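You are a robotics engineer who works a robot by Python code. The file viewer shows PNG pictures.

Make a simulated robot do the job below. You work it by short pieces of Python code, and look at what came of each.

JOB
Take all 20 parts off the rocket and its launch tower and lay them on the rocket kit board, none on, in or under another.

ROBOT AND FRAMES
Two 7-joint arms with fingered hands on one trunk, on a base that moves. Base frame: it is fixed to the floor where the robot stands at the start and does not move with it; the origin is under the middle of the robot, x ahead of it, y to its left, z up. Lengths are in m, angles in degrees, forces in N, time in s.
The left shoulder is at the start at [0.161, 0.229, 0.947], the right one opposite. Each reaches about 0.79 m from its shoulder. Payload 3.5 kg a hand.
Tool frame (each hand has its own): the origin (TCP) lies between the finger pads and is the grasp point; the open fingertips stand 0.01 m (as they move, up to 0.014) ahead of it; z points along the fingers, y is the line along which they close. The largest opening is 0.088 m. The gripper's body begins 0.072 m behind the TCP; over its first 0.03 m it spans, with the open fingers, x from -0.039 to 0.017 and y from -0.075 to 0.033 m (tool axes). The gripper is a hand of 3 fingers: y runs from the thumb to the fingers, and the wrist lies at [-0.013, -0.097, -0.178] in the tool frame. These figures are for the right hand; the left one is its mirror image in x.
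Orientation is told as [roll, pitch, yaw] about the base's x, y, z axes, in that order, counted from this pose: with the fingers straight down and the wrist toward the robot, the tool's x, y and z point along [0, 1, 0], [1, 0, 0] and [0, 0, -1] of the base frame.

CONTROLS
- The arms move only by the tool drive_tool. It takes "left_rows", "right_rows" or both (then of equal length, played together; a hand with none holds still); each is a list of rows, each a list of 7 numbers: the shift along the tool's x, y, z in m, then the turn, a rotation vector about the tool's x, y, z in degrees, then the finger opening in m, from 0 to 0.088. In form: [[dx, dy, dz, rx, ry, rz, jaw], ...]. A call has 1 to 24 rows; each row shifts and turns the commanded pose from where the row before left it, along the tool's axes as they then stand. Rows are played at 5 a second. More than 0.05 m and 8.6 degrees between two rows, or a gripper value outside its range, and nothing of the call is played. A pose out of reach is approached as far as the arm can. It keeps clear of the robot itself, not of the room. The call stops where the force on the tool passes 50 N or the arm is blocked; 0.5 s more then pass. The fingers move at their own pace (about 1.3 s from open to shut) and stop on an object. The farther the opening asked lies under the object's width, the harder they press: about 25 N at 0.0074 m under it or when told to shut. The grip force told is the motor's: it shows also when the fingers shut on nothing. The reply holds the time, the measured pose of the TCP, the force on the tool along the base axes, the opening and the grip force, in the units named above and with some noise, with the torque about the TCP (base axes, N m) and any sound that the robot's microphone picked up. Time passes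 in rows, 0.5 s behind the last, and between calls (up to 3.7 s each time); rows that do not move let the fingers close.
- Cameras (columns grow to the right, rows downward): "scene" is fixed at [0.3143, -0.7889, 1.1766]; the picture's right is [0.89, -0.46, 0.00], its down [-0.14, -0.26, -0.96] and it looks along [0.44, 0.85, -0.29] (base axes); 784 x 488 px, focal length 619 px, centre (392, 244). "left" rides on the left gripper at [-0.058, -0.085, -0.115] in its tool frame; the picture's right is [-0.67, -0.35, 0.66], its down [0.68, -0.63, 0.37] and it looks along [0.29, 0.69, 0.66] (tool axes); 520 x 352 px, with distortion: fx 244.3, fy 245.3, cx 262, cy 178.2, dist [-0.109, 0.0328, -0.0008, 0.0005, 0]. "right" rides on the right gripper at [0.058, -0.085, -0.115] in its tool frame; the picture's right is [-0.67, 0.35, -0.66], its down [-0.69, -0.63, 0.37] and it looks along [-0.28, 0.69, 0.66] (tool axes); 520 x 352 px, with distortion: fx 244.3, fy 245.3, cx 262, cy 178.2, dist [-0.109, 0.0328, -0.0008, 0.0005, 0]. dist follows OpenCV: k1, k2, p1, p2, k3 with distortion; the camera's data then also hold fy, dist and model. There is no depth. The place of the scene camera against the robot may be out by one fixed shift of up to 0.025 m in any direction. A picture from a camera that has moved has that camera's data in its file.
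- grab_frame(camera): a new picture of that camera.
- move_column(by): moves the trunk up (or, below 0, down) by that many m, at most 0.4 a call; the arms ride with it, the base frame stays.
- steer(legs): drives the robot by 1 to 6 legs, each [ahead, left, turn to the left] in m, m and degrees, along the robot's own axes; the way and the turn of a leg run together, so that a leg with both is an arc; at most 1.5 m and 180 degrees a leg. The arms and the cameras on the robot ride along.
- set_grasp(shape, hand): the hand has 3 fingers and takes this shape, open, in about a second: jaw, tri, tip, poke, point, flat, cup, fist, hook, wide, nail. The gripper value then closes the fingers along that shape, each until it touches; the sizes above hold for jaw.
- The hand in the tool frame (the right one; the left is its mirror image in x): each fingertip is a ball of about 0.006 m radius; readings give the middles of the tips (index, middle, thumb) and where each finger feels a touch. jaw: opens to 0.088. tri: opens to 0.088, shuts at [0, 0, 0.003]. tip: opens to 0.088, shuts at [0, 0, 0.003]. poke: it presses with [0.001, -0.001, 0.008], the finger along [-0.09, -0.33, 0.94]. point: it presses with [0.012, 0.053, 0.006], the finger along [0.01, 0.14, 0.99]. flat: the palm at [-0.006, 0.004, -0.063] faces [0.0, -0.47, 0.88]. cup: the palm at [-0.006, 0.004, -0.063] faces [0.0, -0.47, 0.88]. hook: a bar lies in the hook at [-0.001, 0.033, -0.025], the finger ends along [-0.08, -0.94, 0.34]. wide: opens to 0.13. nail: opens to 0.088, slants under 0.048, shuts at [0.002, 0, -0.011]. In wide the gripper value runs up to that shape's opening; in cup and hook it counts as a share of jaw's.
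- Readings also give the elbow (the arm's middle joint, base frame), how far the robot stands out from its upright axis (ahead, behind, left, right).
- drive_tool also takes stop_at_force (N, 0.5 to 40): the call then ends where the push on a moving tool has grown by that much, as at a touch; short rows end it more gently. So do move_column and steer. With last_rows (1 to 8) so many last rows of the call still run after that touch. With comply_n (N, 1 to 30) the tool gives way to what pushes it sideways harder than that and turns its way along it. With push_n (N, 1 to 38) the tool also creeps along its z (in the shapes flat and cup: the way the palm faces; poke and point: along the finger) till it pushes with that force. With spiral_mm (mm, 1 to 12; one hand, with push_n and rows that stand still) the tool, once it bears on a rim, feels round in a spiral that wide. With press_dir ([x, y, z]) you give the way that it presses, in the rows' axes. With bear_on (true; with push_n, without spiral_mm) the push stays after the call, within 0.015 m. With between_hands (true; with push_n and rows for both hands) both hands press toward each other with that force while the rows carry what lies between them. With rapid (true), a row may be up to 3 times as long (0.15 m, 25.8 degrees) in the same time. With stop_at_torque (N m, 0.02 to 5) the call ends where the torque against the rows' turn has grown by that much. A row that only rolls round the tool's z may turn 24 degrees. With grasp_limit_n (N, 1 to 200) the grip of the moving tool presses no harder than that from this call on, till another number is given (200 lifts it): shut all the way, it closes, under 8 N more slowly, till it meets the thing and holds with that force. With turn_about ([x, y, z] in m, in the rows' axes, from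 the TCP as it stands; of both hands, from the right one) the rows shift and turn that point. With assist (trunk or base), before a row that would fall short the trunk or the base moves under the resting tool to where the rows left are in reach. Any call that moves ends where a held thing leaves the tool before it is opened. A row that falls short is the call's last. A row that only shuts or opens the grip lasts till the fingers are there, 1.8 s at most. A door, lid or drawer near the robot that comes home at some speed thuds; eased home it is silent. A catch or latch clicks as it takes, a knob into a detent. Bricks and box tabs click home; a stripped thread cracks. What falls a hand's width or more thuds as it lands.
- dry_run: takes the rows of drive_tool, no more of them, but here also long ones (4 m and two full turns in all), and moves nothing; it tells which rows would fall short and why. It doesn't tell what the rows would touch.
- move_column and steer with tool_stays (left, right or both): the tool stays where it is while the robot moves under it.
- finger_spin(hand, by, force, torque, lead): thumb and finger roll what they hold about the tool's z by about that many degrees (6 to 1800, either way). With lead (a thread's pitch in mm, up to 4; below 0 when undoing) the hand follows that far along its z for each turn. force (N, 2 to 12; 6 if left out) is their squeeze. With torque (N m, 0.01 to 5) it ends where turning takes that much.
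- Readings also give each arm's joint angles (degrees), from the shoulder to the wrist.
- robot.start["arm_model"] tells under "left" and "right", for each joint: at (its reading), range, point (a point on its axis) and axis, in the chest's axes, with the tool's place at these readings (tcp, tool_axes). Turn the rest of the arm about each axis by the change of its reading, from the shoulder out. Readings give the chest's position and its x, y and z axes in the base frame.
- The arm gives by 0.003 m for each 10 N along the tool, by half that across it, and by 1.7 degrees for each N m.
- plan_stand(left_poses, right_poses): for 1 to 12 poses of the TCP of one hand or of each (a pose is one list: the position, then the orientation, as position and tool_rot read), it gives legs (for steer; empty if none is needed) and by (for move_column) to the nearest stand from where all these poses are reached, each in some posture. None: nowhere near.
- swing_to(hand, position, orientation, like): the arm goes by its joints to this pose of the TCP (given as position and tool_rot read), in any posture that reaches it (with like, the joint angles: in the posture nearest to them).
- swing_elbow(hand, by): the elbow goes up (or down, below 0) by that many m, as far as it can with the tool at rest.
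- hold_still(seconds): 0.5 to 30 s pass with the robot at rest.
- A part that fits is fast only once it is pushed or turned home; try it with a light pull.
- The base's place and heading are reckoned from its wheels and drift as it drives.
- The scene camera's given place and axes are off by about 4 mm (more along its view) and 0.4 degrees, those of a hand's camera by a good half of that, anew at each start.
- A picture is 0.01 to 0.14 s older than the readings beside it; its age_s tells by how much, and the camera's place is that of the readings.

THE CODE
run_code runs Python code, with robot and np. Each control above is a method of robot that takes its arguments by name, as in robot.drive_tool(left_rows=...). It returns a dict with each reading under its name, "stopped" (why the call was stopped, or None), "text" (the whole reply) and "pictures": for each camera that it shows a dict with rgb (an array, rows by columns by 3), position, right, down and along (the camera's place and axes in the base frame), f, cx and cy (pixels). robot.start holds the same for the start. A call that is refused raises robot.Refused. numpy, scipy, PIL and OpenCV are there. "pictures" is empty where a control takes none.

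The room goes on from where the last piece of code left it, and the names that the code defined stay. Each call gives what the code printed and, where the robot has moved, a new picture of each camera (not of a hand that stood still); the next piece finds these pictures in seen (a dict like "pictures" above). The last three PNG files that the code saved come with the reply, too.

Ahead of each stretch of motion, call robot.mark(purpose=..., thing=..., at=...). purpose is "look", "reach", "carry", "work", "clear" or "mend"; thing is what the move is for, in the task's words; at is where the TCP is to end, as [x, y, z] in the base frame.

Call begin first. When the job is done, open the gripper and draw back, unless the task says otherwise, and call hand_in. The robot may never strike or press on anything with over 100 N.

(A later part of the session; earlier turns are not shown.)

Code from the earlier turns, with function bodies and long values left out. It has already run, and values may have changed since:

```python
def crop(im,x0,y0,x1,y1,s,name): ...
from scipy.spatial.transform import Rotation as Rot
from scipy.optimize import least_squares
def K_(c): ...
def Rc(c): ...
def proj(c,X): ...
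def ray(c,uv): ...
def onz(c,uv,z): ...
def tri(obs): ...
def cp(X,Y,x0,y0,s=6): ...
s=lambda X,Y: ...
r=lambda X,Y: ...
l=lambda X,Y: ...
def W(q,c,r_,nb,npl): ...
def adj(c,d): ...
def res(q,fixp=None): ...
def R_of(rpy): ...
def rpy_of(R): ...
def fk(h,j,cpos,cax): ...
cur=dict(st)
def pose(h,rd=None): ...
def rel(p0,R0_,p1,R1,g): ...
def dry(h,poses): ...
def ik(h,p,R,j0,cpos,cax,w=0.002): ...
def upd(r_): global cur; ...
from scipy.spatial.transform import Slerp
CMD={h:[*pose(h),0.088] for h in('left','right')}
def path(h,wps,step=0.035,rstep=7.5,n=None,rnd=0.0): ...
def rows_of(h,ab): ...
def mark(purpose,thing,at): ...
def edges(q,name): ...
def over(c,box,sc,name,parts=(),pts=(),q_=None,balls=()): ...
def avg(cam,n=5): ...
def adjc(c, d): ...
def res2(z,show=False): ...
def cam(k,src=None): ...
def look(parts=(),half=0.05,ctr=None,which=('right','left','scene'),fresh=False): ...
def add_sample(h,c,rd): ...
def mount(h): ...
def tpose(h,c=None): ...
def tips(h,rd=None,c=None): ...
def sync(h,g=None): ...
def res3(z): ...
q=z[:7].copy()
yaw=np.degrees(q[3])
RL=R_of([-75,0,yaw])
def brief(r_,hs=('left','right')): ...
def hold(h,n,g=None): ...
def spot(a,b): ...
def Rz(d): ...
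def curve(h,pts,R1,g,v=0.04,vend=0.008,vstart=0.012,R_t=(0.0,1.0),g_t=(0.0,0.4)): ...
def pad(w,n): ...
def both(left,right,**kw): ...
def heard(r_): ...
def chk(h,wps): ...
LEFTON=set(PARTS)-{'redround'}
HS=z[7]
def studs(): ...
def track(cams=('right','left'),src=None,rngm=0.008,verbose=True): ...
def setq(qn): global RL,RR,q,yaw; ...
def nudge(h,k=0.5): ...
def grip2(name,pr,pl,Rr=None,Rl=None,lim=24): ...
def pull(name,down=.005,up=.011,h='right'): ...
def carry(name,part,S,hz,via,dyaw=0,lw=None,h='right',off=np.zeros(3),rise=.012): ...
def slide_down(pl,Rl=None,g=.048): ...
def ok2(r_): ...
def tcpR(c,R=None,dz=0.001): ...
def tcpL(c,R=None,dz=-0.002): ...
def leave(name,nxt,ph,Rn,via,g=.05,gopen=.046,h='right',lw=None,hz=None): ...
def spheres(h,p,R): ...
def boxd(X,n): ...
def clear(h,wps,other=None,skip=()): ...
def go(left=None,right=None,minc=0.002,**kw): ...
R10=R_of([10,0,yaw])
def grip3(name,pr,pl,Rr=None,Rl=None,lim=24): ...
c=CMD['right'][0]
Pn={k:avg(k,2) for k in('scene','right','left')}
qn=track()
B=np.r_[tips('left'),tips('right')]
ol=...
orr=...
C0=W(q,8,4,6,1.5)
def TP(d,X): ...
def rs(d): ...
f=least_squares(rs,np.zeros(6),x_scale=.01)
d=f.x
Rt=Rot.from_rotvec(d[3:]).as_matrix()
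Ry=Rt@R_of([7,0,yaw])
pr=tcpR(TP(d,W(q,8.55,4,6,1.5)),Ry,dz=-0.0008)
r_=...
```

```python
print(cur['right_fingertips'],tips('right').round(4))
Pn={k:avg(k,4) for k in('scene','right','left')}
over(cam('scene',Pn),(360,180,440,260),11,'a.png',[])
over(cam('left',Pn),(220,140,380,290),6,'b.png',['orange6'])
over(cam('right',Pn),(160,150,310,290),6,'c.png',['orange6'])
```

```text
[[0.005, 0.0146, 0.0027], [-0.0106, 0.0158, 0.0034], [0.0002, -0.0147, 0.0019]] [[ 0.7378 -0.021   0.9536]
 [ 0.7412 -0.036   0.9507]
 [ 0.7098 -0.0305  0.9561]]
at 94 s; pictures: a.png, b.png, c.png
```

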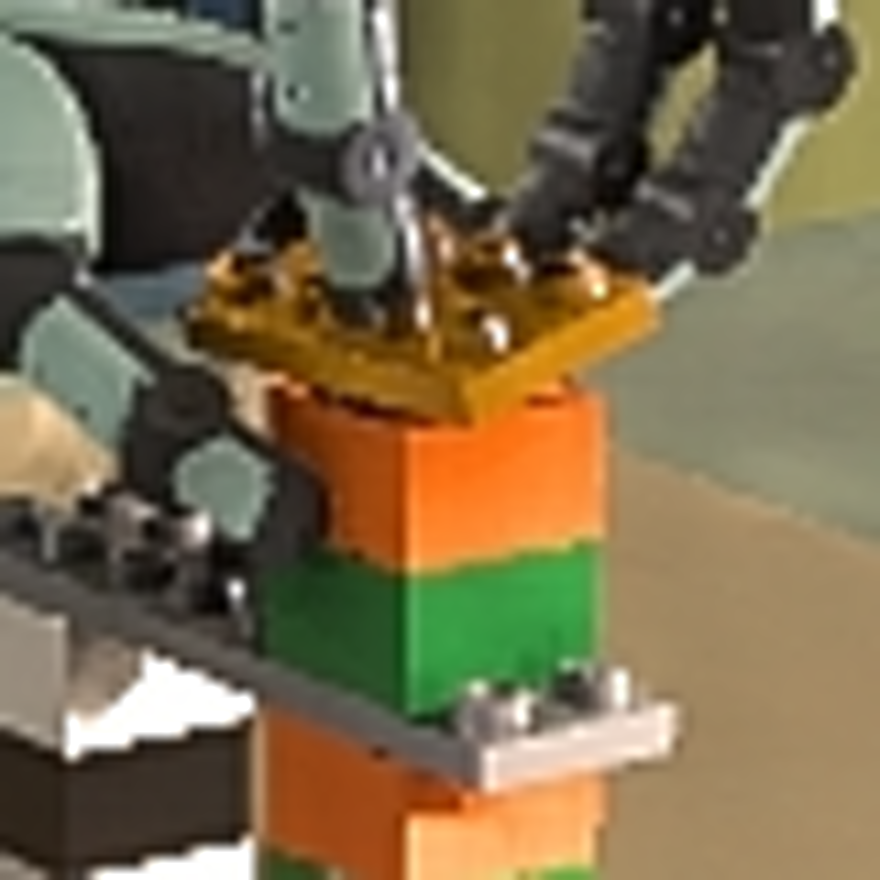

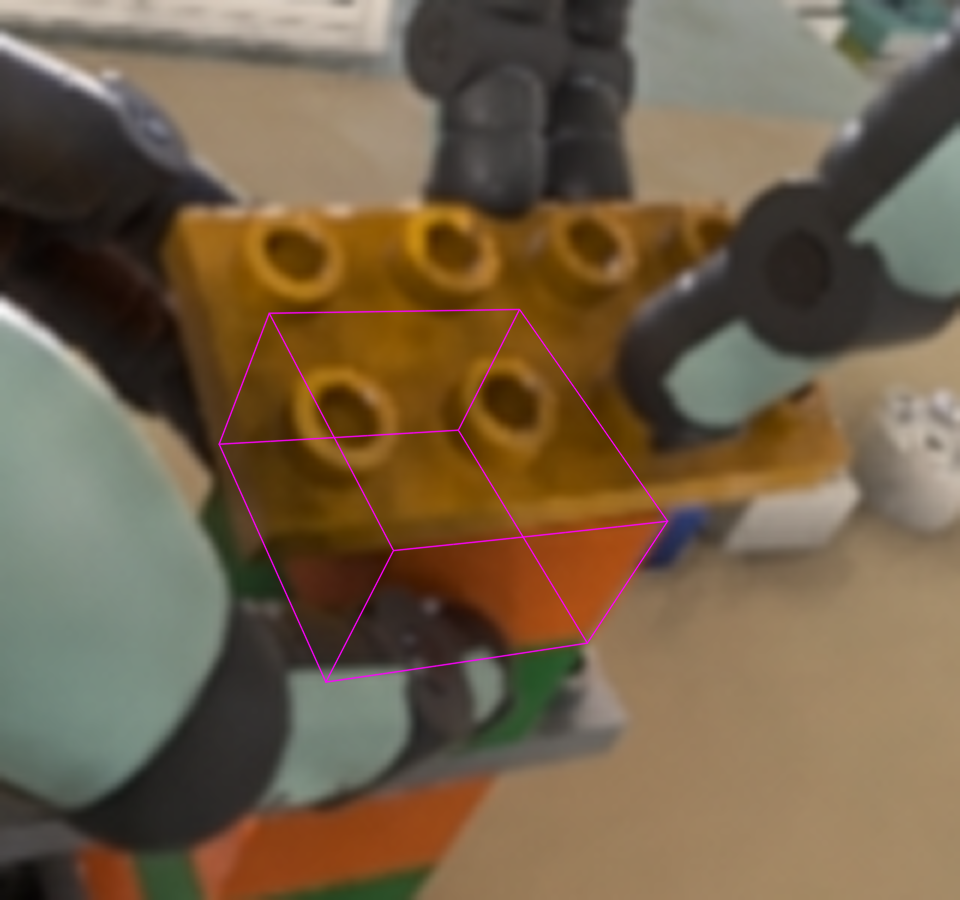

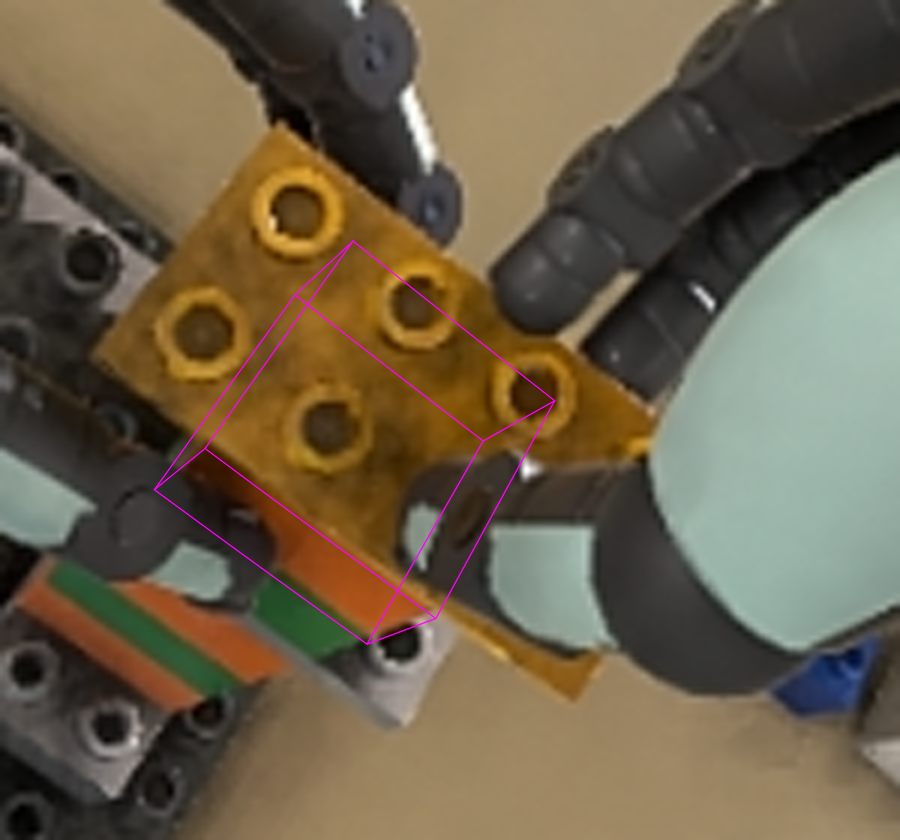

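```python
ol=[((294,256),(6.5,4.5)),((450,250),(7.5,4.5)),((593,250),(8.5,4.5)),((344,415),(6.5,3.5)),((510,402),(7.5,3.5))]
orr=[((298,210),(6.5,4.5)),((417,303),(7.5,4.5)),((533,392),(8.5,4.5)),((203,333),(6.5,3.5)),((328,428),(7.5,3.5))]
def rs(d):
    o=[]
    for uv,m in ol: o+=list(proj(cam('left',Pn),TP(d,W(q,*m,6,2)+[0,0,HS]))[0]-cp(*uv,220,140))
    for uv,m in orr: o+=list(proj(cam('right',Pn),TP(d,W(q,*m,6,2)+[0,0,HS]))[0]-cp(*uv,160,150))
    return o
f=least_squares(rs,np.zeros(6),x_scale=.01); d=f.x; print(d[:3]*1000,np.degrees(d[3:]),np.abs(f.fun).max())
def toM(X):
    e1=np.array([np.sin(q[3]),-np.cos(q[3]),0]); e2=np.array([np.cos(q[3]),np.sin(q[3]),0]); D=np.atleast_2d(X)-W(q,8,4,6,1)
    return (np.c_[D@e1,D@e2,D[:,2]]*1000).round(1)
for m in[(7,3,6,1),(9,3,6,1),(7,5,6,1),(9,5,6,1),(8.5,3,6,2),(8.5,5,6,2)]: print(m,toM(TP(d,W(q,*m))))
print('stud top',toM(TP(d,W(q,8.5,3.5,6,2)+[0,0,HS])),'tips',toM(tips('right')))
p,R=tpose('right'); print(toM(p+np.array(cur['right_touch'])@R.T))
Rd=Rot.from_rotvec(d[3:]); print('tips in plate frame',toM(C0+Rd.inv().apply(tips('right')-C0-d[:3])))
```

```text
[-2.66445689 -0.42753659  6.43728398] [ -0.60064953 -16.06745824  -0.58004509] 0.7363087842810501
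(7, 3, 6, 1) [[-15.6 -16.8   1.4]]
(9, 3, 6, 1) [[ 15.9 -17.4   3.1]]
(7, 5, 6, 1) [[-15.5  13.6  10. ]]
(9, 5, 6, 1) [[16.  13.  11.7]]
(8.5, 3, 6, 2) [[  7.7 -18.8   8.3]]
(8.5, 5, 6, 2) [[ 7.8 11.5 16.9]]
stud top [[  7.4 -12.6  15.3]] tips [[  2.5  16.5  16.7]
 [ 17.9  17.5  13.8]
 [  7.5 -12.6  19.3]]
[[  2.1  12.7  16.4]
 [ 17.9  13.6  13.9]
 [  8.4 -14.6  13.1]]
tips in plate frame [[ 2.6 20.5  4.7]
 [17.7 20.7  0.8]
 [ 8.1 -6.8 14.8]]
at 94 s; pictures: none, as the robot has not moved
```

```python
R7=R_of([7,0,yaw]); pr=tcpR(W(q,8.62,4,6,1),R7,dz=0.0008); c,Rc_,_=CMD['right']
mark('mend','yellow plate, settle it and grip at its bottom edge',pr)
sl=Slerp([0,1],Rot.from_matrix([Rc_,R7]))
r_=go(right=[(c-[0,0,.001],Rc_,.05)]*4+[(c+(pr-c)*t,sl(t).as_matrix(),.05) for t in(.25,.55,.85,1)],minc=-1)
print(toM(tips('left')),toM(tips('right')))
Pn={k:avg(k,2) for k in('scene','right','left')}; qn=track(); B=np.r_[tips('left'),tips('right')]
over(cam('scene',Pn),(360,180,440,260),11,'a.png',[],balls=B)
over(cam('left',Pn),(220,140,380,290),6,'b.png',['yellow'],q_=qn)
over(cam('right',Pn),(160,150,310,290),6,'c.png',['yellow'],q_=qn)
```

```text
clearance right (np.float64(0.032), 'yellow', 7, 7) (np.float64(0.016), 'hand', [0, 0], 7)
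t 96.2 stopped: None ['left_touch: [[-0.0059, 0.0149, 0.0029], [0.0095, 0.0153, 0.0039], [-0.0011, -0.0174, 0.0025]]']
  l [ 0.721  -0.0134  0.9228] [-62.1  -0.5   9.8] F [-1.6, -2.3, 7.1] M [0.01, -0.07, -0.06] gap 0.0224 grip 23.9 err [-1.  -1.5  3.8]
  r [ 0.7238 -0.0312  0.9405] [7.1 0.1 9.1] F [-0.3, -0.5, 0.1] M [0.01, -0.01, 0.01] gap 0.0484 grip 0.1 err [-0.2 -1.3  0.2]
[[ -2.6  18.5  -9.7]
 [ -9.7  19.3 -22.5]
 [ -4.6 -19.5 -14.6]] [[  4.6  31.1   1.1]
 [ 20.1  31.8  -0.4]
 [ 10.1 -30.8   1.6]]
track ('right', 'left') [0.3 0.3] -0.03 score 29.5 at0 28.9
at 96 s; pictures: scene, right, a.png, b.png, c.png
```

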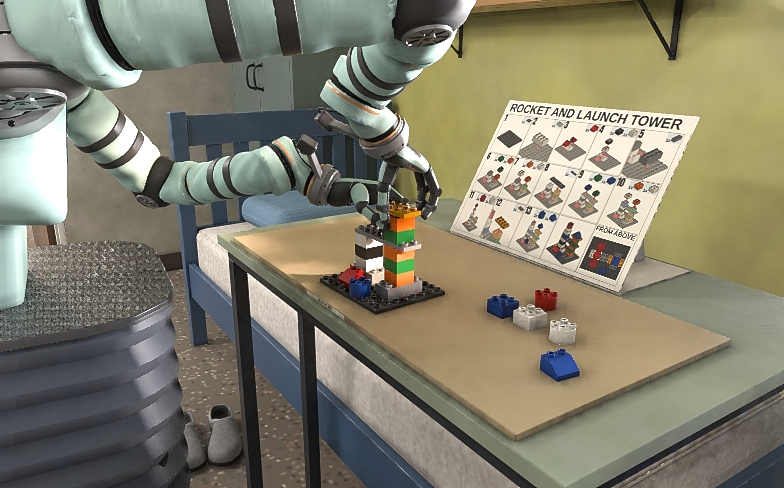

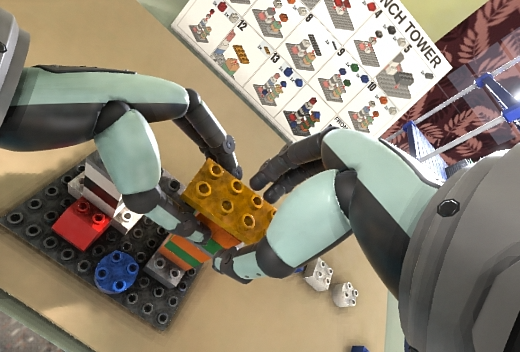

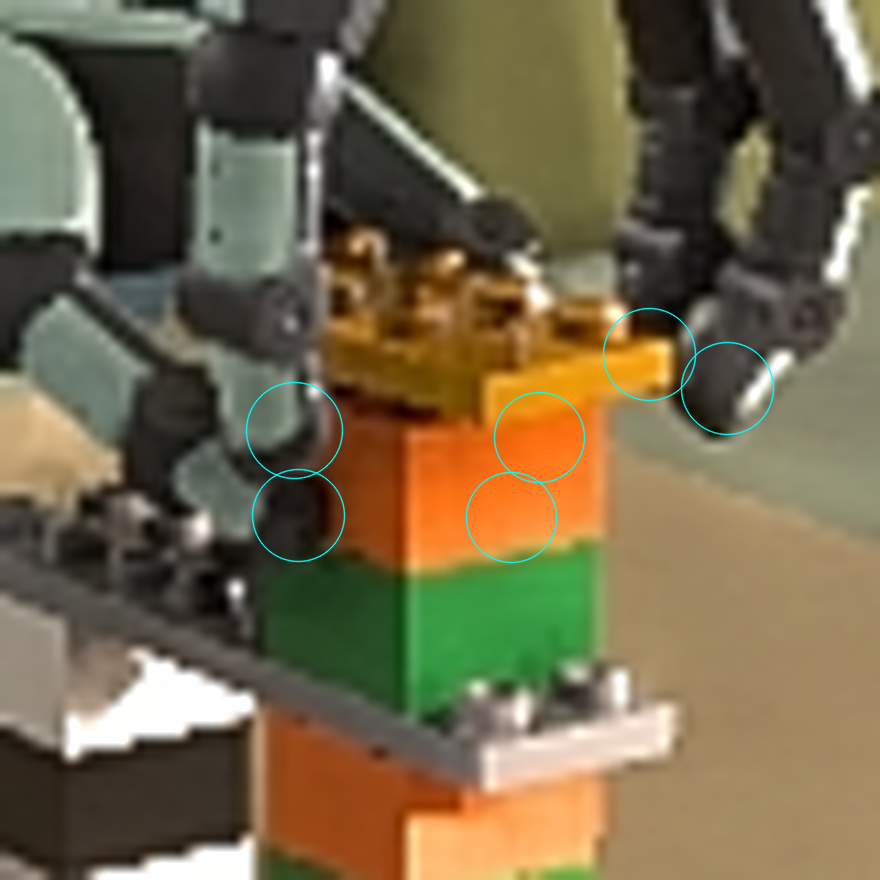

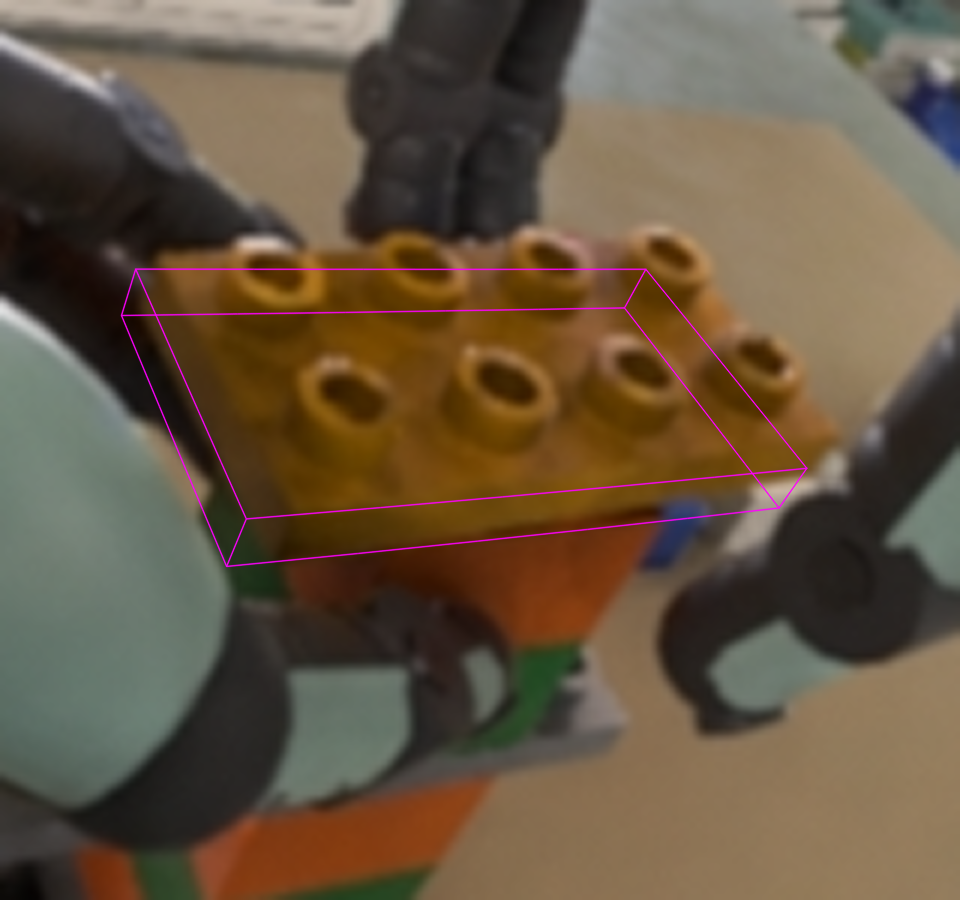

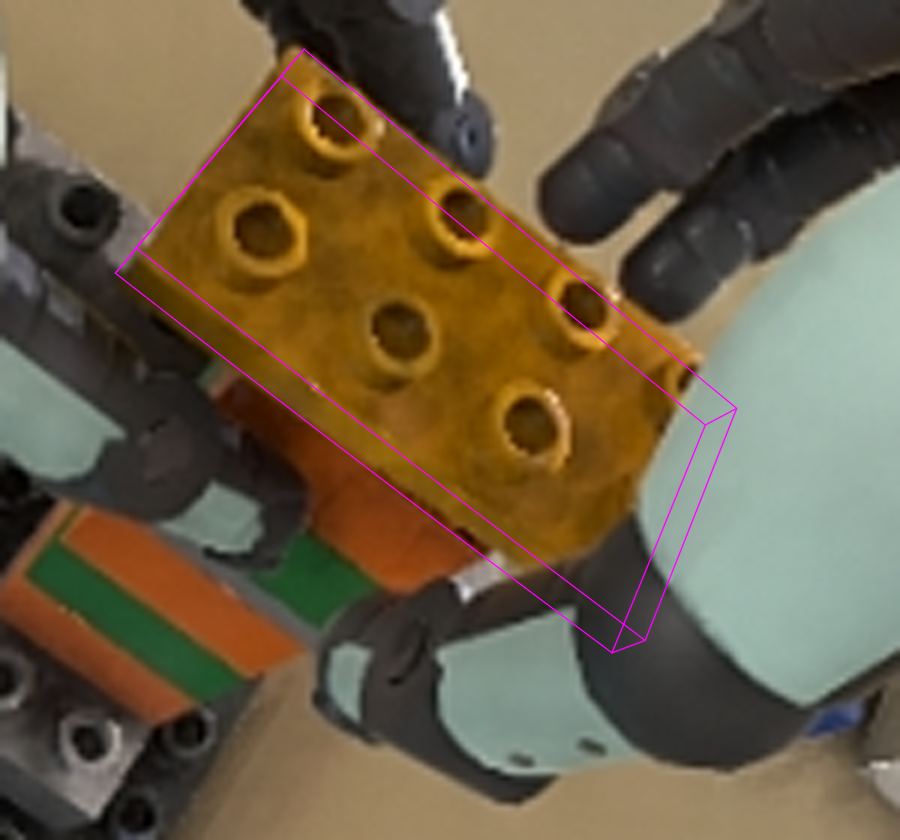

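```python
ol=[((272,270),(6.5,4.5)),((418,263),(7.5,4.5)),((550,257),(8.5,4.5)),((669,255),(9.5,4.5)),((349,396),(6.5,3.5)),((505,381),(7.5,3.5)),((640,367),(8.5,3.5)),((763,358),(9.5,3.5))]
orr=[((338,118),(6.5,4.5)),((463,211),(7.5,4.5)),((585,303),(8.5,4.5)),((263,230),(6.5,3.5)),((402,330),(7.5,3.5)),((533,424),(8.5,3.5))]
f=least_squares(rs,np.zeros(6),x_scale=.01); d=f.x; print(d[:3]*1000,np.degrees(d[3:]),np.abs(f.fun).max())
for m in[(8.6,3,6,1),(8.6,3,6,2),(8.3,5,6,1),(9.2,5,6,1),(9.2,5,6,2)]: print(m,toM(TP(d,W(q,*m))))
```

```text
[-3.18442489  0.71681206  5.17170064] [-0.13297148  0.20387472  3.09020683] 0.5907605474468482
(8.6, 3, 6, 1) [[  9.1 -18.3   5.2]]
(8.6, 3, 6, 2) [[  9.1 -18.3  11.1]]
(8.3, 5, 6, 1) [[ 2.7 13.   5.1]]
(9.2, 5, 6, 1) [[16.9 13.7  5.1]]
(9.2, 5, 6, 2) [[16.8 13.7 11. ]]
at 96 s; pictures: none, as the robot has not moved
```

```python
Ry=R_of([5,0,yaw+3]); pr=tcpR(TP(d,W(q,8.25,4,6,1.5)),Ry,dz=-0.0014)
nudge('right',.5)
mark('mend','yellow plate, grip it',pr)
r_=go(right=[(pr,Ry,.046),(pr,Ry,.044),(pr,Ry,0),(pr,Ry,0)],grasp_limit_n=14)
print(toM(tips('right'))); gp,gR=tpose('right')
if r_['right_finger_gap']>.02:
    mark('work','yellow plate, lift it off',pr+[0,0,.012])
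    r_=go(right=[(pr+[0,0,.012*t],Ry,0) for t in(.15,.4,.7,1)])
look(['orange6'],half=.05)
```

```text
t 98.5 stopped: None ['left_mean force: [-1.14, -1.58, 6.81]', 'left_touch: [[-0.0056, 0.0155, 0.0027], [0.009, 0.0149, 0.0029], [-0.0018, -0.0172, 0.0025]]', 'right_mean force: [0.83, -0.06, 0.75]', 'right_touch: [[0.005, 0.016, 0.0037], [-0.0088, 0.017, 0.0063], [-0.0002, -0.015, 0.0021]]']
  l [ 0.721  -0.0133  0.9228] [-62.1  -0.4   9.8] F [-2.0, -2.8, 6.4] M [-0.01, -0.07, -0.06] gap 0.0228 grip 23.9 err [-1.  -1.5  3.8]
  r [ 0.7199 -0.0253  0.9448] [ 4.8  0.1 11.8] F [1.3, 0.9, 0.9] M [-0.01, 0.01, 0.01] gap 0.0263 grip 13.3 err [-0.1 -2.1 -1.3]
[[ -2.2  16.9   4.9]
 [ 11.9  18.4   4.4]
 [  4.4 -21.3   5.5]]
t 99.8 stopped: None ['left_touch: [[-0.0056, 0.0153, 0.0032], [0.0086, 0.015, 0.0024], [-0.0009, -0.0161, 0.0012]]', 'right_touch: [[0.0054, 0.0162, 0.0033], [-0.009, 0.0165, 0.0027], [0.0002, -0.0163, 0.0026]]']
  l [ 0.721  -0.0133  0.9228] [-62.1  -0.4   9.8] F [-1.3, -0.8, 7.0] M [0.01, -0.06, -0.07] gap 0.0228 grip 24.2 err [-0.9 -1.4  3.8]
  r [ 0.7192 -0.0231  0.9573] [ 5.   0.1 11.7] F [1.0, 0.1, -0.2] M [0.0, 0.03, -0.01] gap 0.0258 grip 13.3 err [-0.9  0.1 -0.8]
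at 100 s; pictures: scene, right, a.png
```

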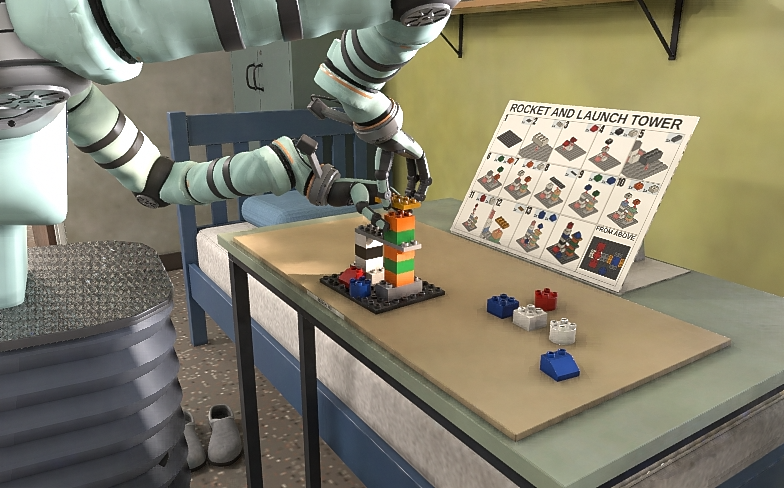

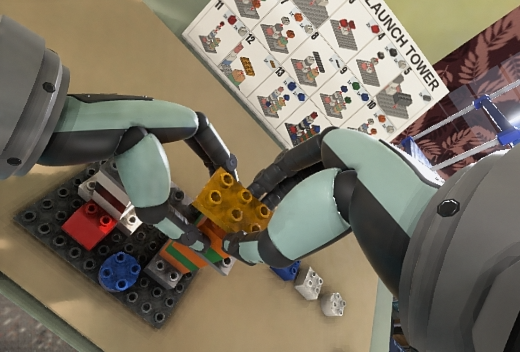

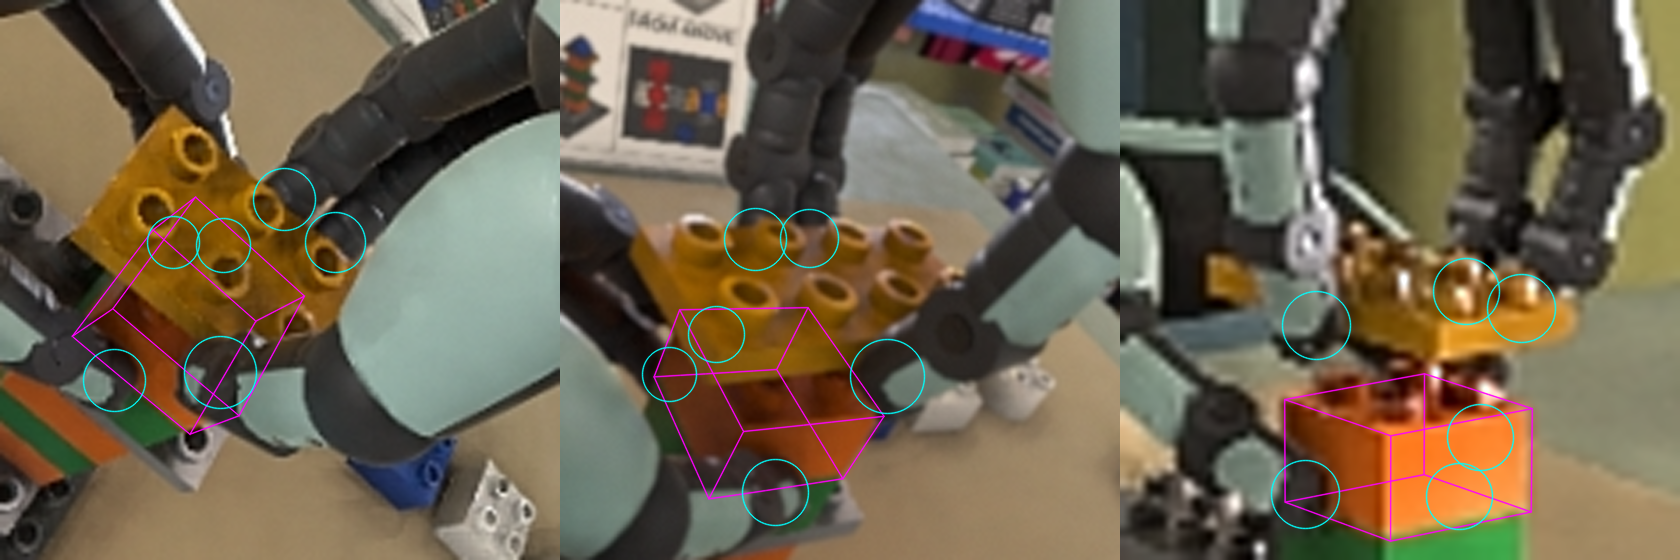

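```python
LEFTON.discard('yellow'); LROLL=-52; setq(track())
pl=tcpL(W(q,7.8,4,4.5,1),dz=-.001)
print(clear('left',[(pl,RL)]))
r_=carry('yellow plate','yellow',spot(.118,.155),.0115,[W(q,10,7,7.5,1)+[0,0,.008]],dyaw=-6,lw=slide_down(pl))
```

```text
track ('right', 'left') [-0.4  0.4] -0.05 score 28.6 at0 27.1
((np.float64(0.019), 'orange6', 7, 0), (np.float64(0.012), 'hand', [0, 0], 0))
11 [32, 41, 40, 40, 40]
  clearance left (np.float64(0.019), 'orange6', 7, 10) (np.float64(0.033), 'hand', [0, 0], 0)
  clearance right (np.float64(0.04), 'orange6', 0, 9) (np.float64(0.033), 'hand', [0, 0], 0)
t 103.0 stopped: None ['right_touch: [[0.0052, 0.016, 0.0031], [-0.0091, 0.0156, 0.0035], [0.0, -0.0163, 0.0033]]']
  l [ 0.722  -0.0161  0.9089] [-52.1  -0.1   8.9] F [-0.1, -0.4, 0.4] M [0.01, 0.03, 0.01] gap 0.0476 grip 0.0 err [ 0.7 -0.7  0.2]
  r [ 0.8902 -0.0696  0.8189] [ 4.8 -0.1  6. ] F [0.3, 0.2, 0.3] M [-0.01, -0.01, 0.0] gap 0.0257 grip 14.3 err [ 0.1 -1.2 -1.3]
at 103 s; pictures: scene, right, left
```

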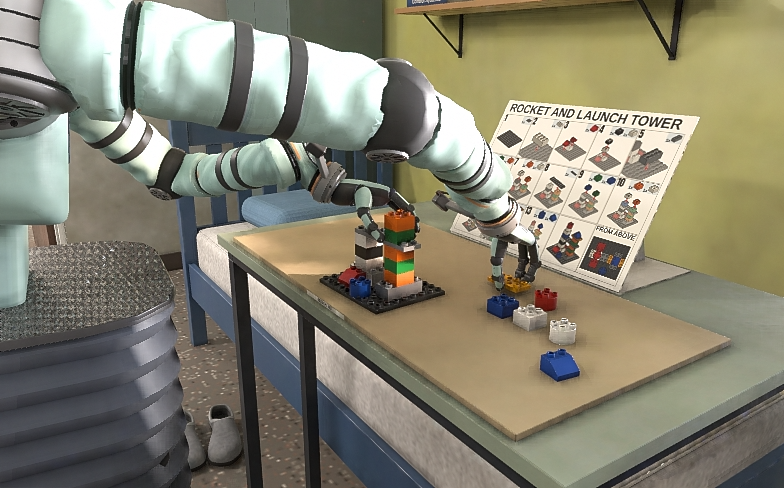

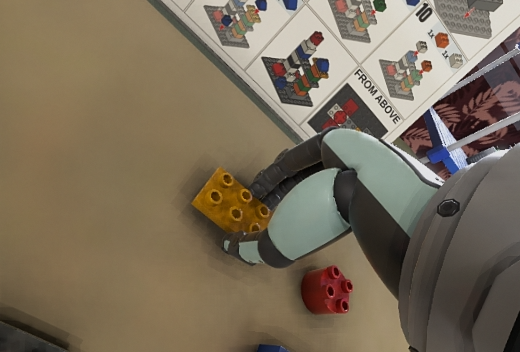

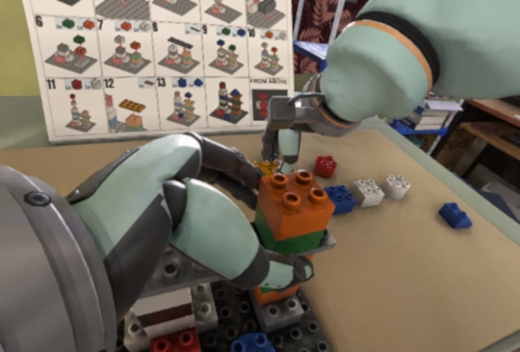

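```python
R24=R_of([25,0,yaw]); pr=tcpR(W(q,8.05,4,5.5,1),R24,dz=0.002); print(clear('right',[(pr,R24)]))
r_=leave('yellow plate','top orange brick of the tower',pr+[0,0,.004],R24,[W(q,10,6.5,7.5,1)+[0,0,.008],pr+[0,-.005,.032]])
setq(track()); nudge('right',.7); nudge('left',.5); R24=R_of([25,0,yaw])
r_=grip3('top orange brick of the tower',tcpR(W(q,8.05,4,5.5,1),R24,dz=0.0015),tcpL(W(q,7.8,4,4.5,1),dz=-.001),Rr=R24)
gz=tpose('right')[0][2]; print(toM(tips('left')),toM(tips('right')))
if ok2(r_): r_=pull('top orange brick')
```

```text
((np.float64(0.025), 'orange6', 7, 0), (np.float64(0.023), 'hand', [0, 0], 0))
  clearance right (np.float64(0.029), 'orange6', 7, 9) (np.float64(0.025), 'hand', [0, 0], 9)
t 107.7 stopped: None []
  l [ 0.722  -0.0164  0.9089] [-52.1  -0.1   8.9] F [0.0, 0.3, -1.2] M [-0.01, 0.02, 0.02] gap 0.0476 grip 0.1 err [ 0.7 -1.   0.1]
  r [ 0.7214 -0.0197  0.936 ] [24.8  0.1  8.7] F [-0.2, -0.1, 0.2] M [0.01, 0.0, -0.04] gap 0.0499 grip 0.1 err [-0.9  1.7  0. ]
track ('right', 'left') [ 0.4 -0. ] -0.23 score 32.1 at0 31.4
t 109.7 stopped: None ['left_mean force: [-0.66, -0.45, 0.39]', 'left_touch: [[-0.0043, 0.0137, 0.0026], [0.0095, 0.014, 0.003], [-0.0005, -0.0177, 0.0018]]', 'right_mean force: [0.7, 0.5, -0.17]', 'right_touch: [[0.0062, 0.0147, 0.0026], [-0.0086, 0.0136, 0.0035], [-0.0004, -0.0172, 0.002]]']
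  l [ 0.7218 -0.0147  0.9094] [-51.8   0.2   8.6] F [-0.4, -0.4, 0.5] M [-0.02, -0.04, -0.01] gap 0.0221 grip 24.4 err [0.3 0.8 0.7]
  r [ 0.7232 -0.021   0.93  ] [25.2 -0.2  8.8] F [1.3, 0.5, -0.3] M [0.03, 0.02, -0.04] gap 0.022 grip 23.8 err [ 0.8  0.4 -1.5]
[[ -0.5  19.3 -25.9]
 [-10.4  18.8 -36.7]
 [ -3.4 -19.2 -29.3]] [[ -6.5  19.1  -7.2]
 [  6.9  21.4 -13.1]
 [ -0.1 -18.5  -8.8]]
t 111.2 stopped: None ['left_touch: [[-0.0048, 0.0145, 0.0032], [0.0099, 0.0133, 0.0031], [-0.0012, -0.017, 0.0025]]', 'right_touch: [[0.006, 0.0138, 0.0042], [-0.009, 0.0139, 0.0026], [0.0007, -0.0171, 0.0019]]', 'heard: pop']
  l [ 0.7208 -0.0157  0.9073] [-52.1  -0.1   8.5] F [1.3, -1.3, 9.9] M [0.03, -0.09, -0.02] gap 0.022 grip 23.6 err [-0.7 -0.3  3.5]
  r [ 0.7226 -0.0227  0.9425] [25.2 -0.3  8.7] F [0.0, 0.3, -0.4] M [0.01, 0.04, 0.01] gap 0.0211 grip 24.0 err [ 0.2 -1.2  0. ]
at 111 s; pictures: scene, right, left
```

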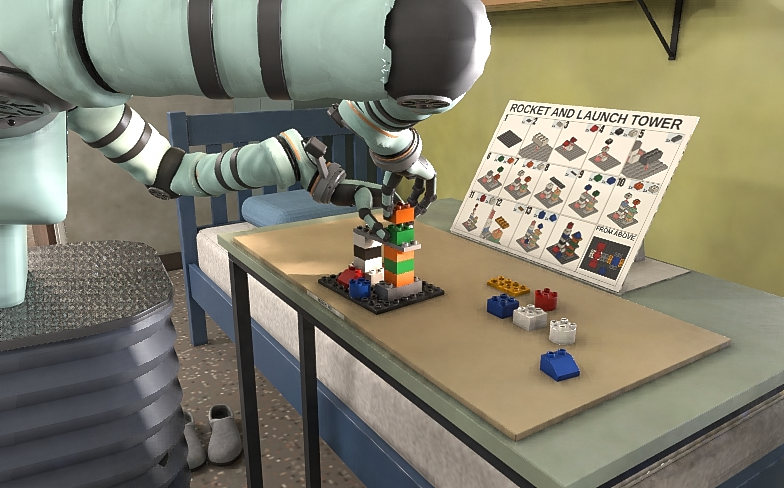

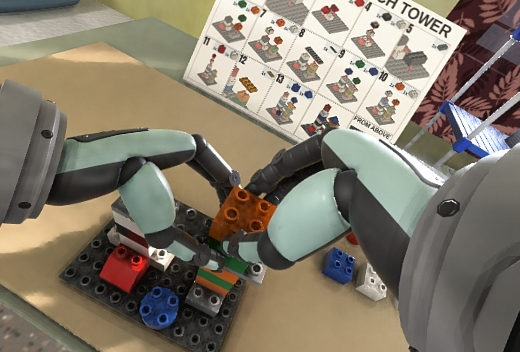

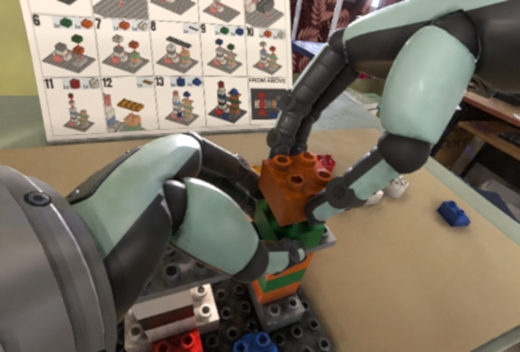

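```python
hz=gz-W(q,8,4,5,1)[2]; print(hz)
LEFTON.discard('orange6'); LROLL=-50; setq(track())
MID=np.array([0.009,0.006,0.003])
pp=W(q,5.7,4.25,4,1)+[0,0,.006+HS]-RL@MID    # middle tip on stud height
c,R_,_=CMD['left']; c=c+[0,0,.004]; ph=pp+[0,0,.004]
lw=[(c,R_,.048)]*4+[(c+(ph-c)*t+[0,0,.006*np.sin(np.pi*t)],RL,.048) for t in(.15,.45,.75,.95)]+[(ph,RL,0)]*6
print(toM(ph+np.array([[-.005,.006,.003],MID,[0,-.007,.003]])@RL.T))
r_=carry('top orange brick','orange6',spot(.283,.015),hz,[W(q,12,4.5,7,1)+[0,0,.003]],dyaw=-4,lw=lw)
```

```text
0.01222142707801277
track ('right', 'left') [-1.9 -1.5] 0.97 score 31.2 at0 9.0
[[-27.3   3.9 -12.4]
 [-36.3   3.9 -23.2]
 [-30.5  -9.1 -16.3]]
12 [25, 37, 41, 45, 46]
  clearance left (np.float64(0.02), 'bridge', 7, 3) (np.float64(0.042), 'hand', [0, 0], 0)
  clearance right (np.float64(0.044), 'board', 7, 13) (np.float64(0.042), 'hand', [0, 0], 0)
t 114.5 stopped: None ['left_mean force: [-0.22, 0.18, 0.35]', 'right_mean force: [0.99, -0.6, 3.14]', 'right_touch: [[0.0076, 0.0135, 0.0035], [-0.0098, 0.0153, 0.005], [0.0003, -0.0178, 0.0031]]']
  l [0.7121 0.009  0.9225] [-49.9   0.1   9.6] F [-0.6, 0.8, -0.5] M [0.0, 0.03, 0.01] gap 0.003 grip 0.1 err [-0.1 -0.9  0. ]
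  r [ 0.7744 -0.2519  0.8223] [24.7 -0.4  4.7] F [0.4, -1.8, 3.3] M [-0.05, -0.08, -0.03] gap 0.021 grip 24.1 err [ 2.  -2.   1.4]
at 114 s; pictures: scene, right, left
```

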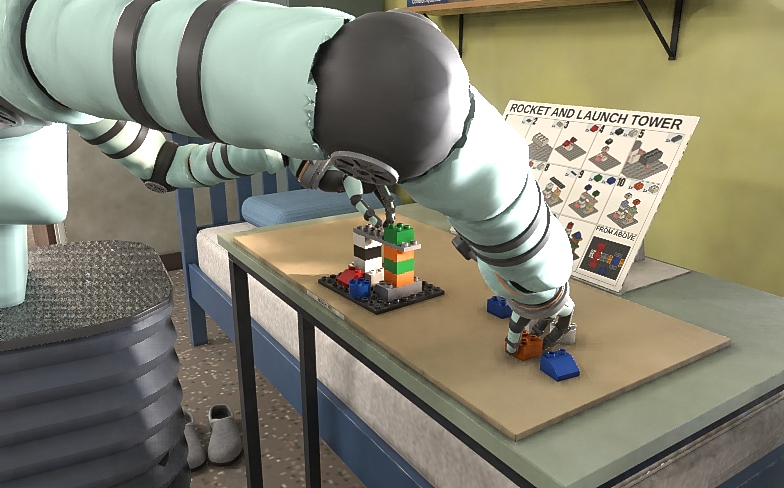

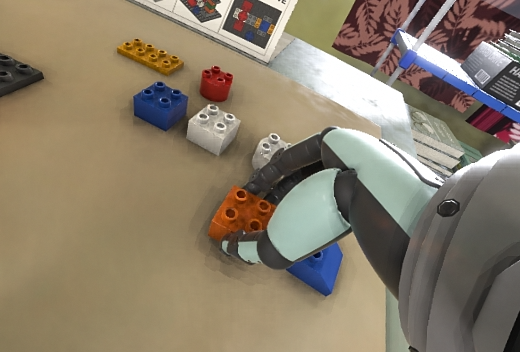

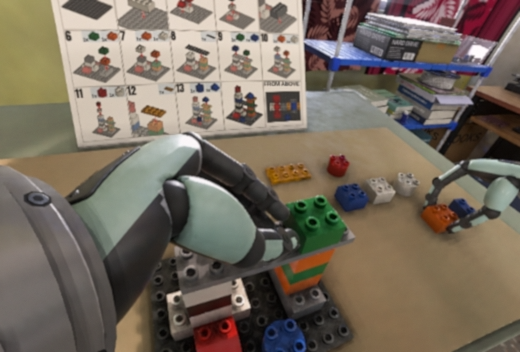

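```python
setq(track(('left',)))
pp=W(q,5.55,4.45,4,1)+[0,0,.006+HS]-RL@MID
lw=[(pp+[0,0,.004],RL,0)]*4+[(pp+[0,0,z_],RL,0) for z_ in(.003,.0015,0,-.001,-.002,-.0025)]
R18=R_of([18,0,yaw]); pr=tcpR(W(q,8.05,4,4.5,1),R18,dz=0.002); print(clear('right',[(pr,R18)],lw[-1:]))
r_=leave('top orange brick','upper green brick of the tower',pr+[0,0,.004],R18,[W(q,11,4,6.5,1)+[0,0,.005],pr+[0,-.005,.032]],lw=lw)
print(toM(tips('left')))
look(['bridge'],half=.06)
```

```text
track ('left',) [0.5 1.5] 0.22 score 21.2 at0 12.7
((np.float64(0.027), 'green5', 7, 0), (np.float64(0.023), 'hand', [0, 0], 0))
  clearance left (np.float64(0.029), 'bridge', 7, 10) (np.float64(0.024), 'hand', [0, 0], 10)
  clearance right (np.float64(0.031), 'green5', 7, 10) (np.float64(0.024), 'hand', [0, 0], 10)
t 119.5 stopped: None []
  l [0.716  0.0155 0.918 ] [-50.1   0.    9.6] F [-0.4, -1.7, 3.5] M [0.0, -0.02, -0.03] gap 0.0001 grip 23.6 err [0.6 1.3 2.1]
  r [ 0.7234 -0.0221  0.9177] [18.2 -0.1 10. ] F [0.0, -0.2, 0.0] M [-0.05, -0.02, 0.0] gap 0.0503 grip 0.1 err [ 1.5 -1.2  0.8]
[[-30.5   0.5 -15.6]
 [-40.3   3.7 -28.1]
 [-37.4   4.3 -20.4]]
at 120 s; pictures: scene, right, left, a.png
```

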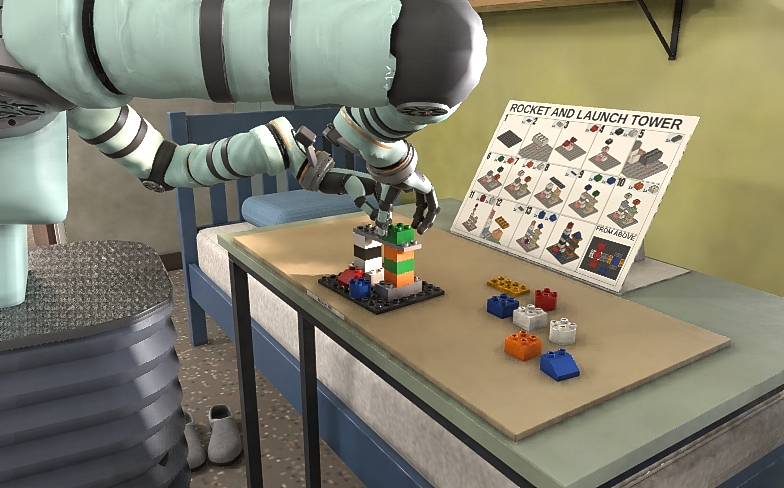

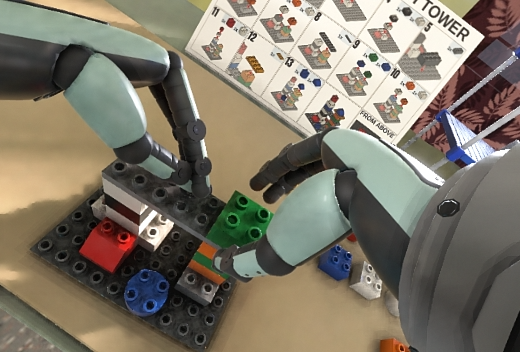

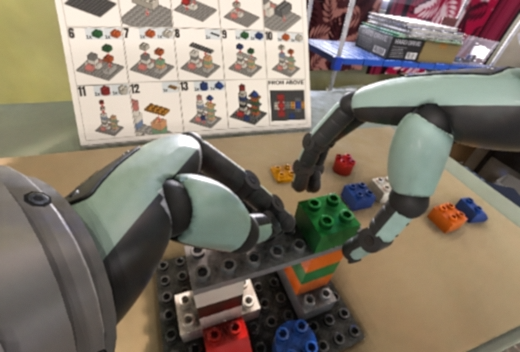

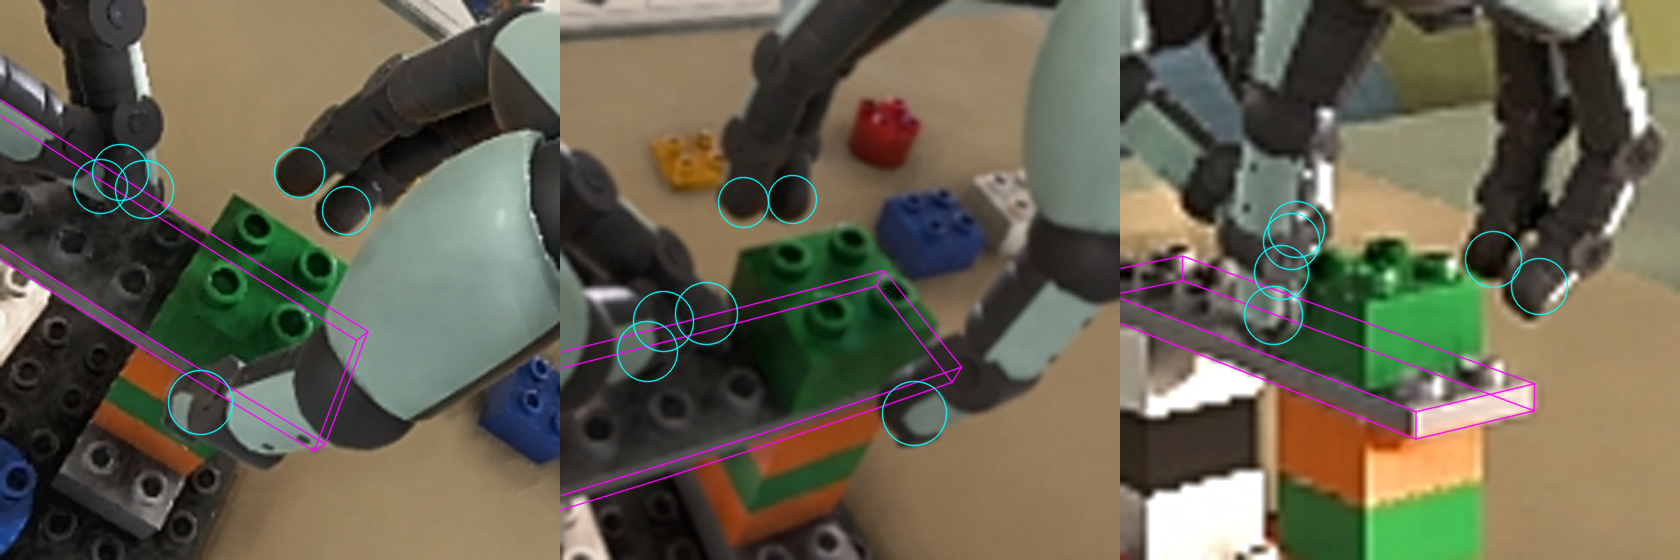

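```python
setq(track()); nudge('right',.7); R18=R_of([18,0,yaw])
pr=tcpR(W(q,8.05,4,4.5,1),R18,dz=0.0015); pL,Rl,_=CMD['left']
mark('reach','upper green brick of the tower',pr)
r_=go(right=[(pr,R18,.05)]+[(pr,R18,0)]*3,left=[(pL-[0,0,z_],Rl,0) for z_ in(.001,.002,.003,.003)],grasp_limit_n=24)
gz=tpose('right')[0][2]; print(toM(tips('left')),toM(tips('right')))
if r_['right_finger_gap']>.018 and r_['left_force'][2]>6: r_=pull('upper green brick',down=.003)
```

```text
track ('right', 'left') [ 0.3 -1.1] -0.1 score 43.4 at0 36.1
t 120.8 stopped: None ['right_touch: [[0.0043, 0.0151, 0.0037], [-0.0098, 0.015, 0.0045], [-0.0003, -0.0168, 0.0031]]']
  l [0.7163 0.0154 0.913 ] [-50.    0.1   9.6] F [-0.5, 0.3, 0.4] M [0.01, -0.03, 0.0] gap 0.0001 grip 23.8 err [ 0.9  1.2 -0. ]
  r [ 0.7247 -0.0216  0.9104] [18.1 -0.  10. ] F [0.4, -1.0, 0.4] M [0.01, -0.03, -0.02] gap 0.0267 grip 7.4 err [ 2.5  0.4 -2. ]
[[-33.7  -3.8 -20.3]
 [-41.2   2.1 -31.2]
 [-37.8   8.  -23.6]] [[ -5.3  23.9 -28.3]
 [  8.8  23.4 -33.2]
 [ -0.4 -17.9 -28.5]]
at 121 s; pictures: scene, right, left
```

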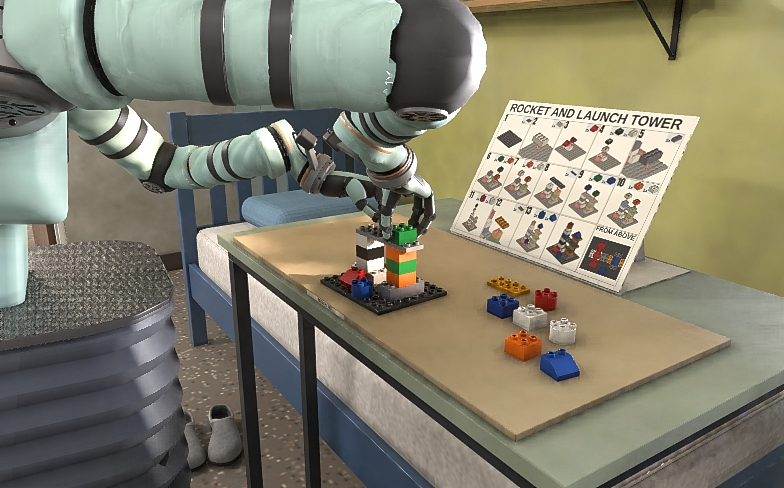

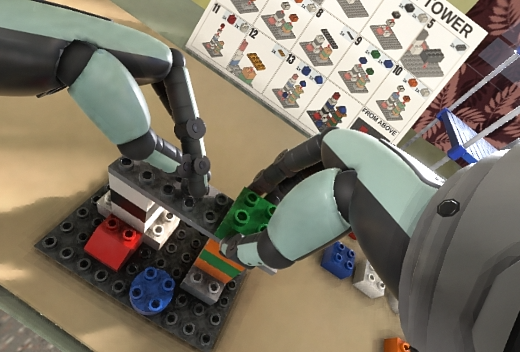

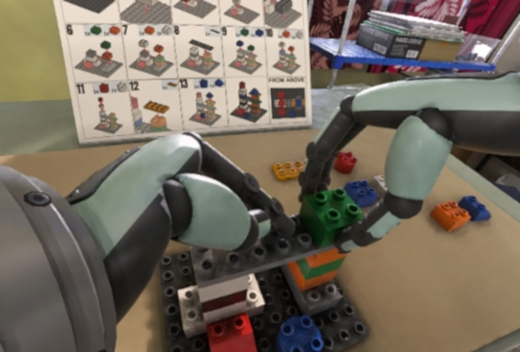

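```python
pL,Rl,_=CMD['left']
mark('work','bridge plate, hold it down',pL-[0,0,.006])
r_=go(left=[(pL-[0,0,z_],Rl,0) for z_ in(.002,.004,.0055)])
print(toM(tips('left')),toM(tips('right')))
gz=tpose('right')[0][2]
if r_['right_finger_gap']>.018 and r_['left_force'][2]>6: r_=pull('upper green brick',down=.0025)
```

```text
t 122.0 stopped: None ['left_touch: [-, [0.0118, 0.0084, -0.0039], -]', 'right_touch: [[0.0054, 0.0145, 0.0032], [-0.0085, 0.015, 0.0026], [0.0015, -0.0174, 0.0021]]']
  l [0.7167 0.0158 0.9125] [-50.1  -0.3   9.6] F [6.2, -0.8, 16.1] M [0.07, -0.01, 0.0] gap 0.0001 grip 5.2 err [1.3 1.5 5. ]
  r [ 0.723  -0.0213  0.91  ] [18.1 -0.1 10.1] F [-1.8, 1.0, 0.0] M [-0.01, -0.02, 0.05] gap 0.0211 grip 24.3 err [ 0.8  0.8 -2.4]
[[-34.5  -1.3 -21.9]
 [-43.2  -1.5 -32.3]
 [-40.4   8.4 -24.6]] [[ -5.8  20.3 -28.8]
 [  7.6  20.6 -32.6]
 [ -1.1 -17.4 -29.4]]
t 123.8 stopped: None ['left_touch: [-, [0.009, -0.0029, 0.0028], -]', 'right_touch: [[0.0058, 0.0148, 0.0027], [-0.0089, 0.0143, 0.0035], [0.0002, -0.0174, 0.0036]]', 'heard: pop']
  l [0.7161 0.0149 0.9112] [-50.3  -0.1   9.7] F [4.2, 0.8, 16.7] M [0.08, 0.04, 0.06] gap 0.0001 grip 5.2 err [0.7 0.7 6.3]
  r [ 0.7227 -0.0206  0.9228] [18.1 -0.1 10. ] F [-0.6, -0.3, -0.4] M [-0.02, 0.01, 0.0] gap 0.0209 grip 24.4 err [ 0.5  1.4 -0.6]
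at 124 s; pictures: scene, right
```

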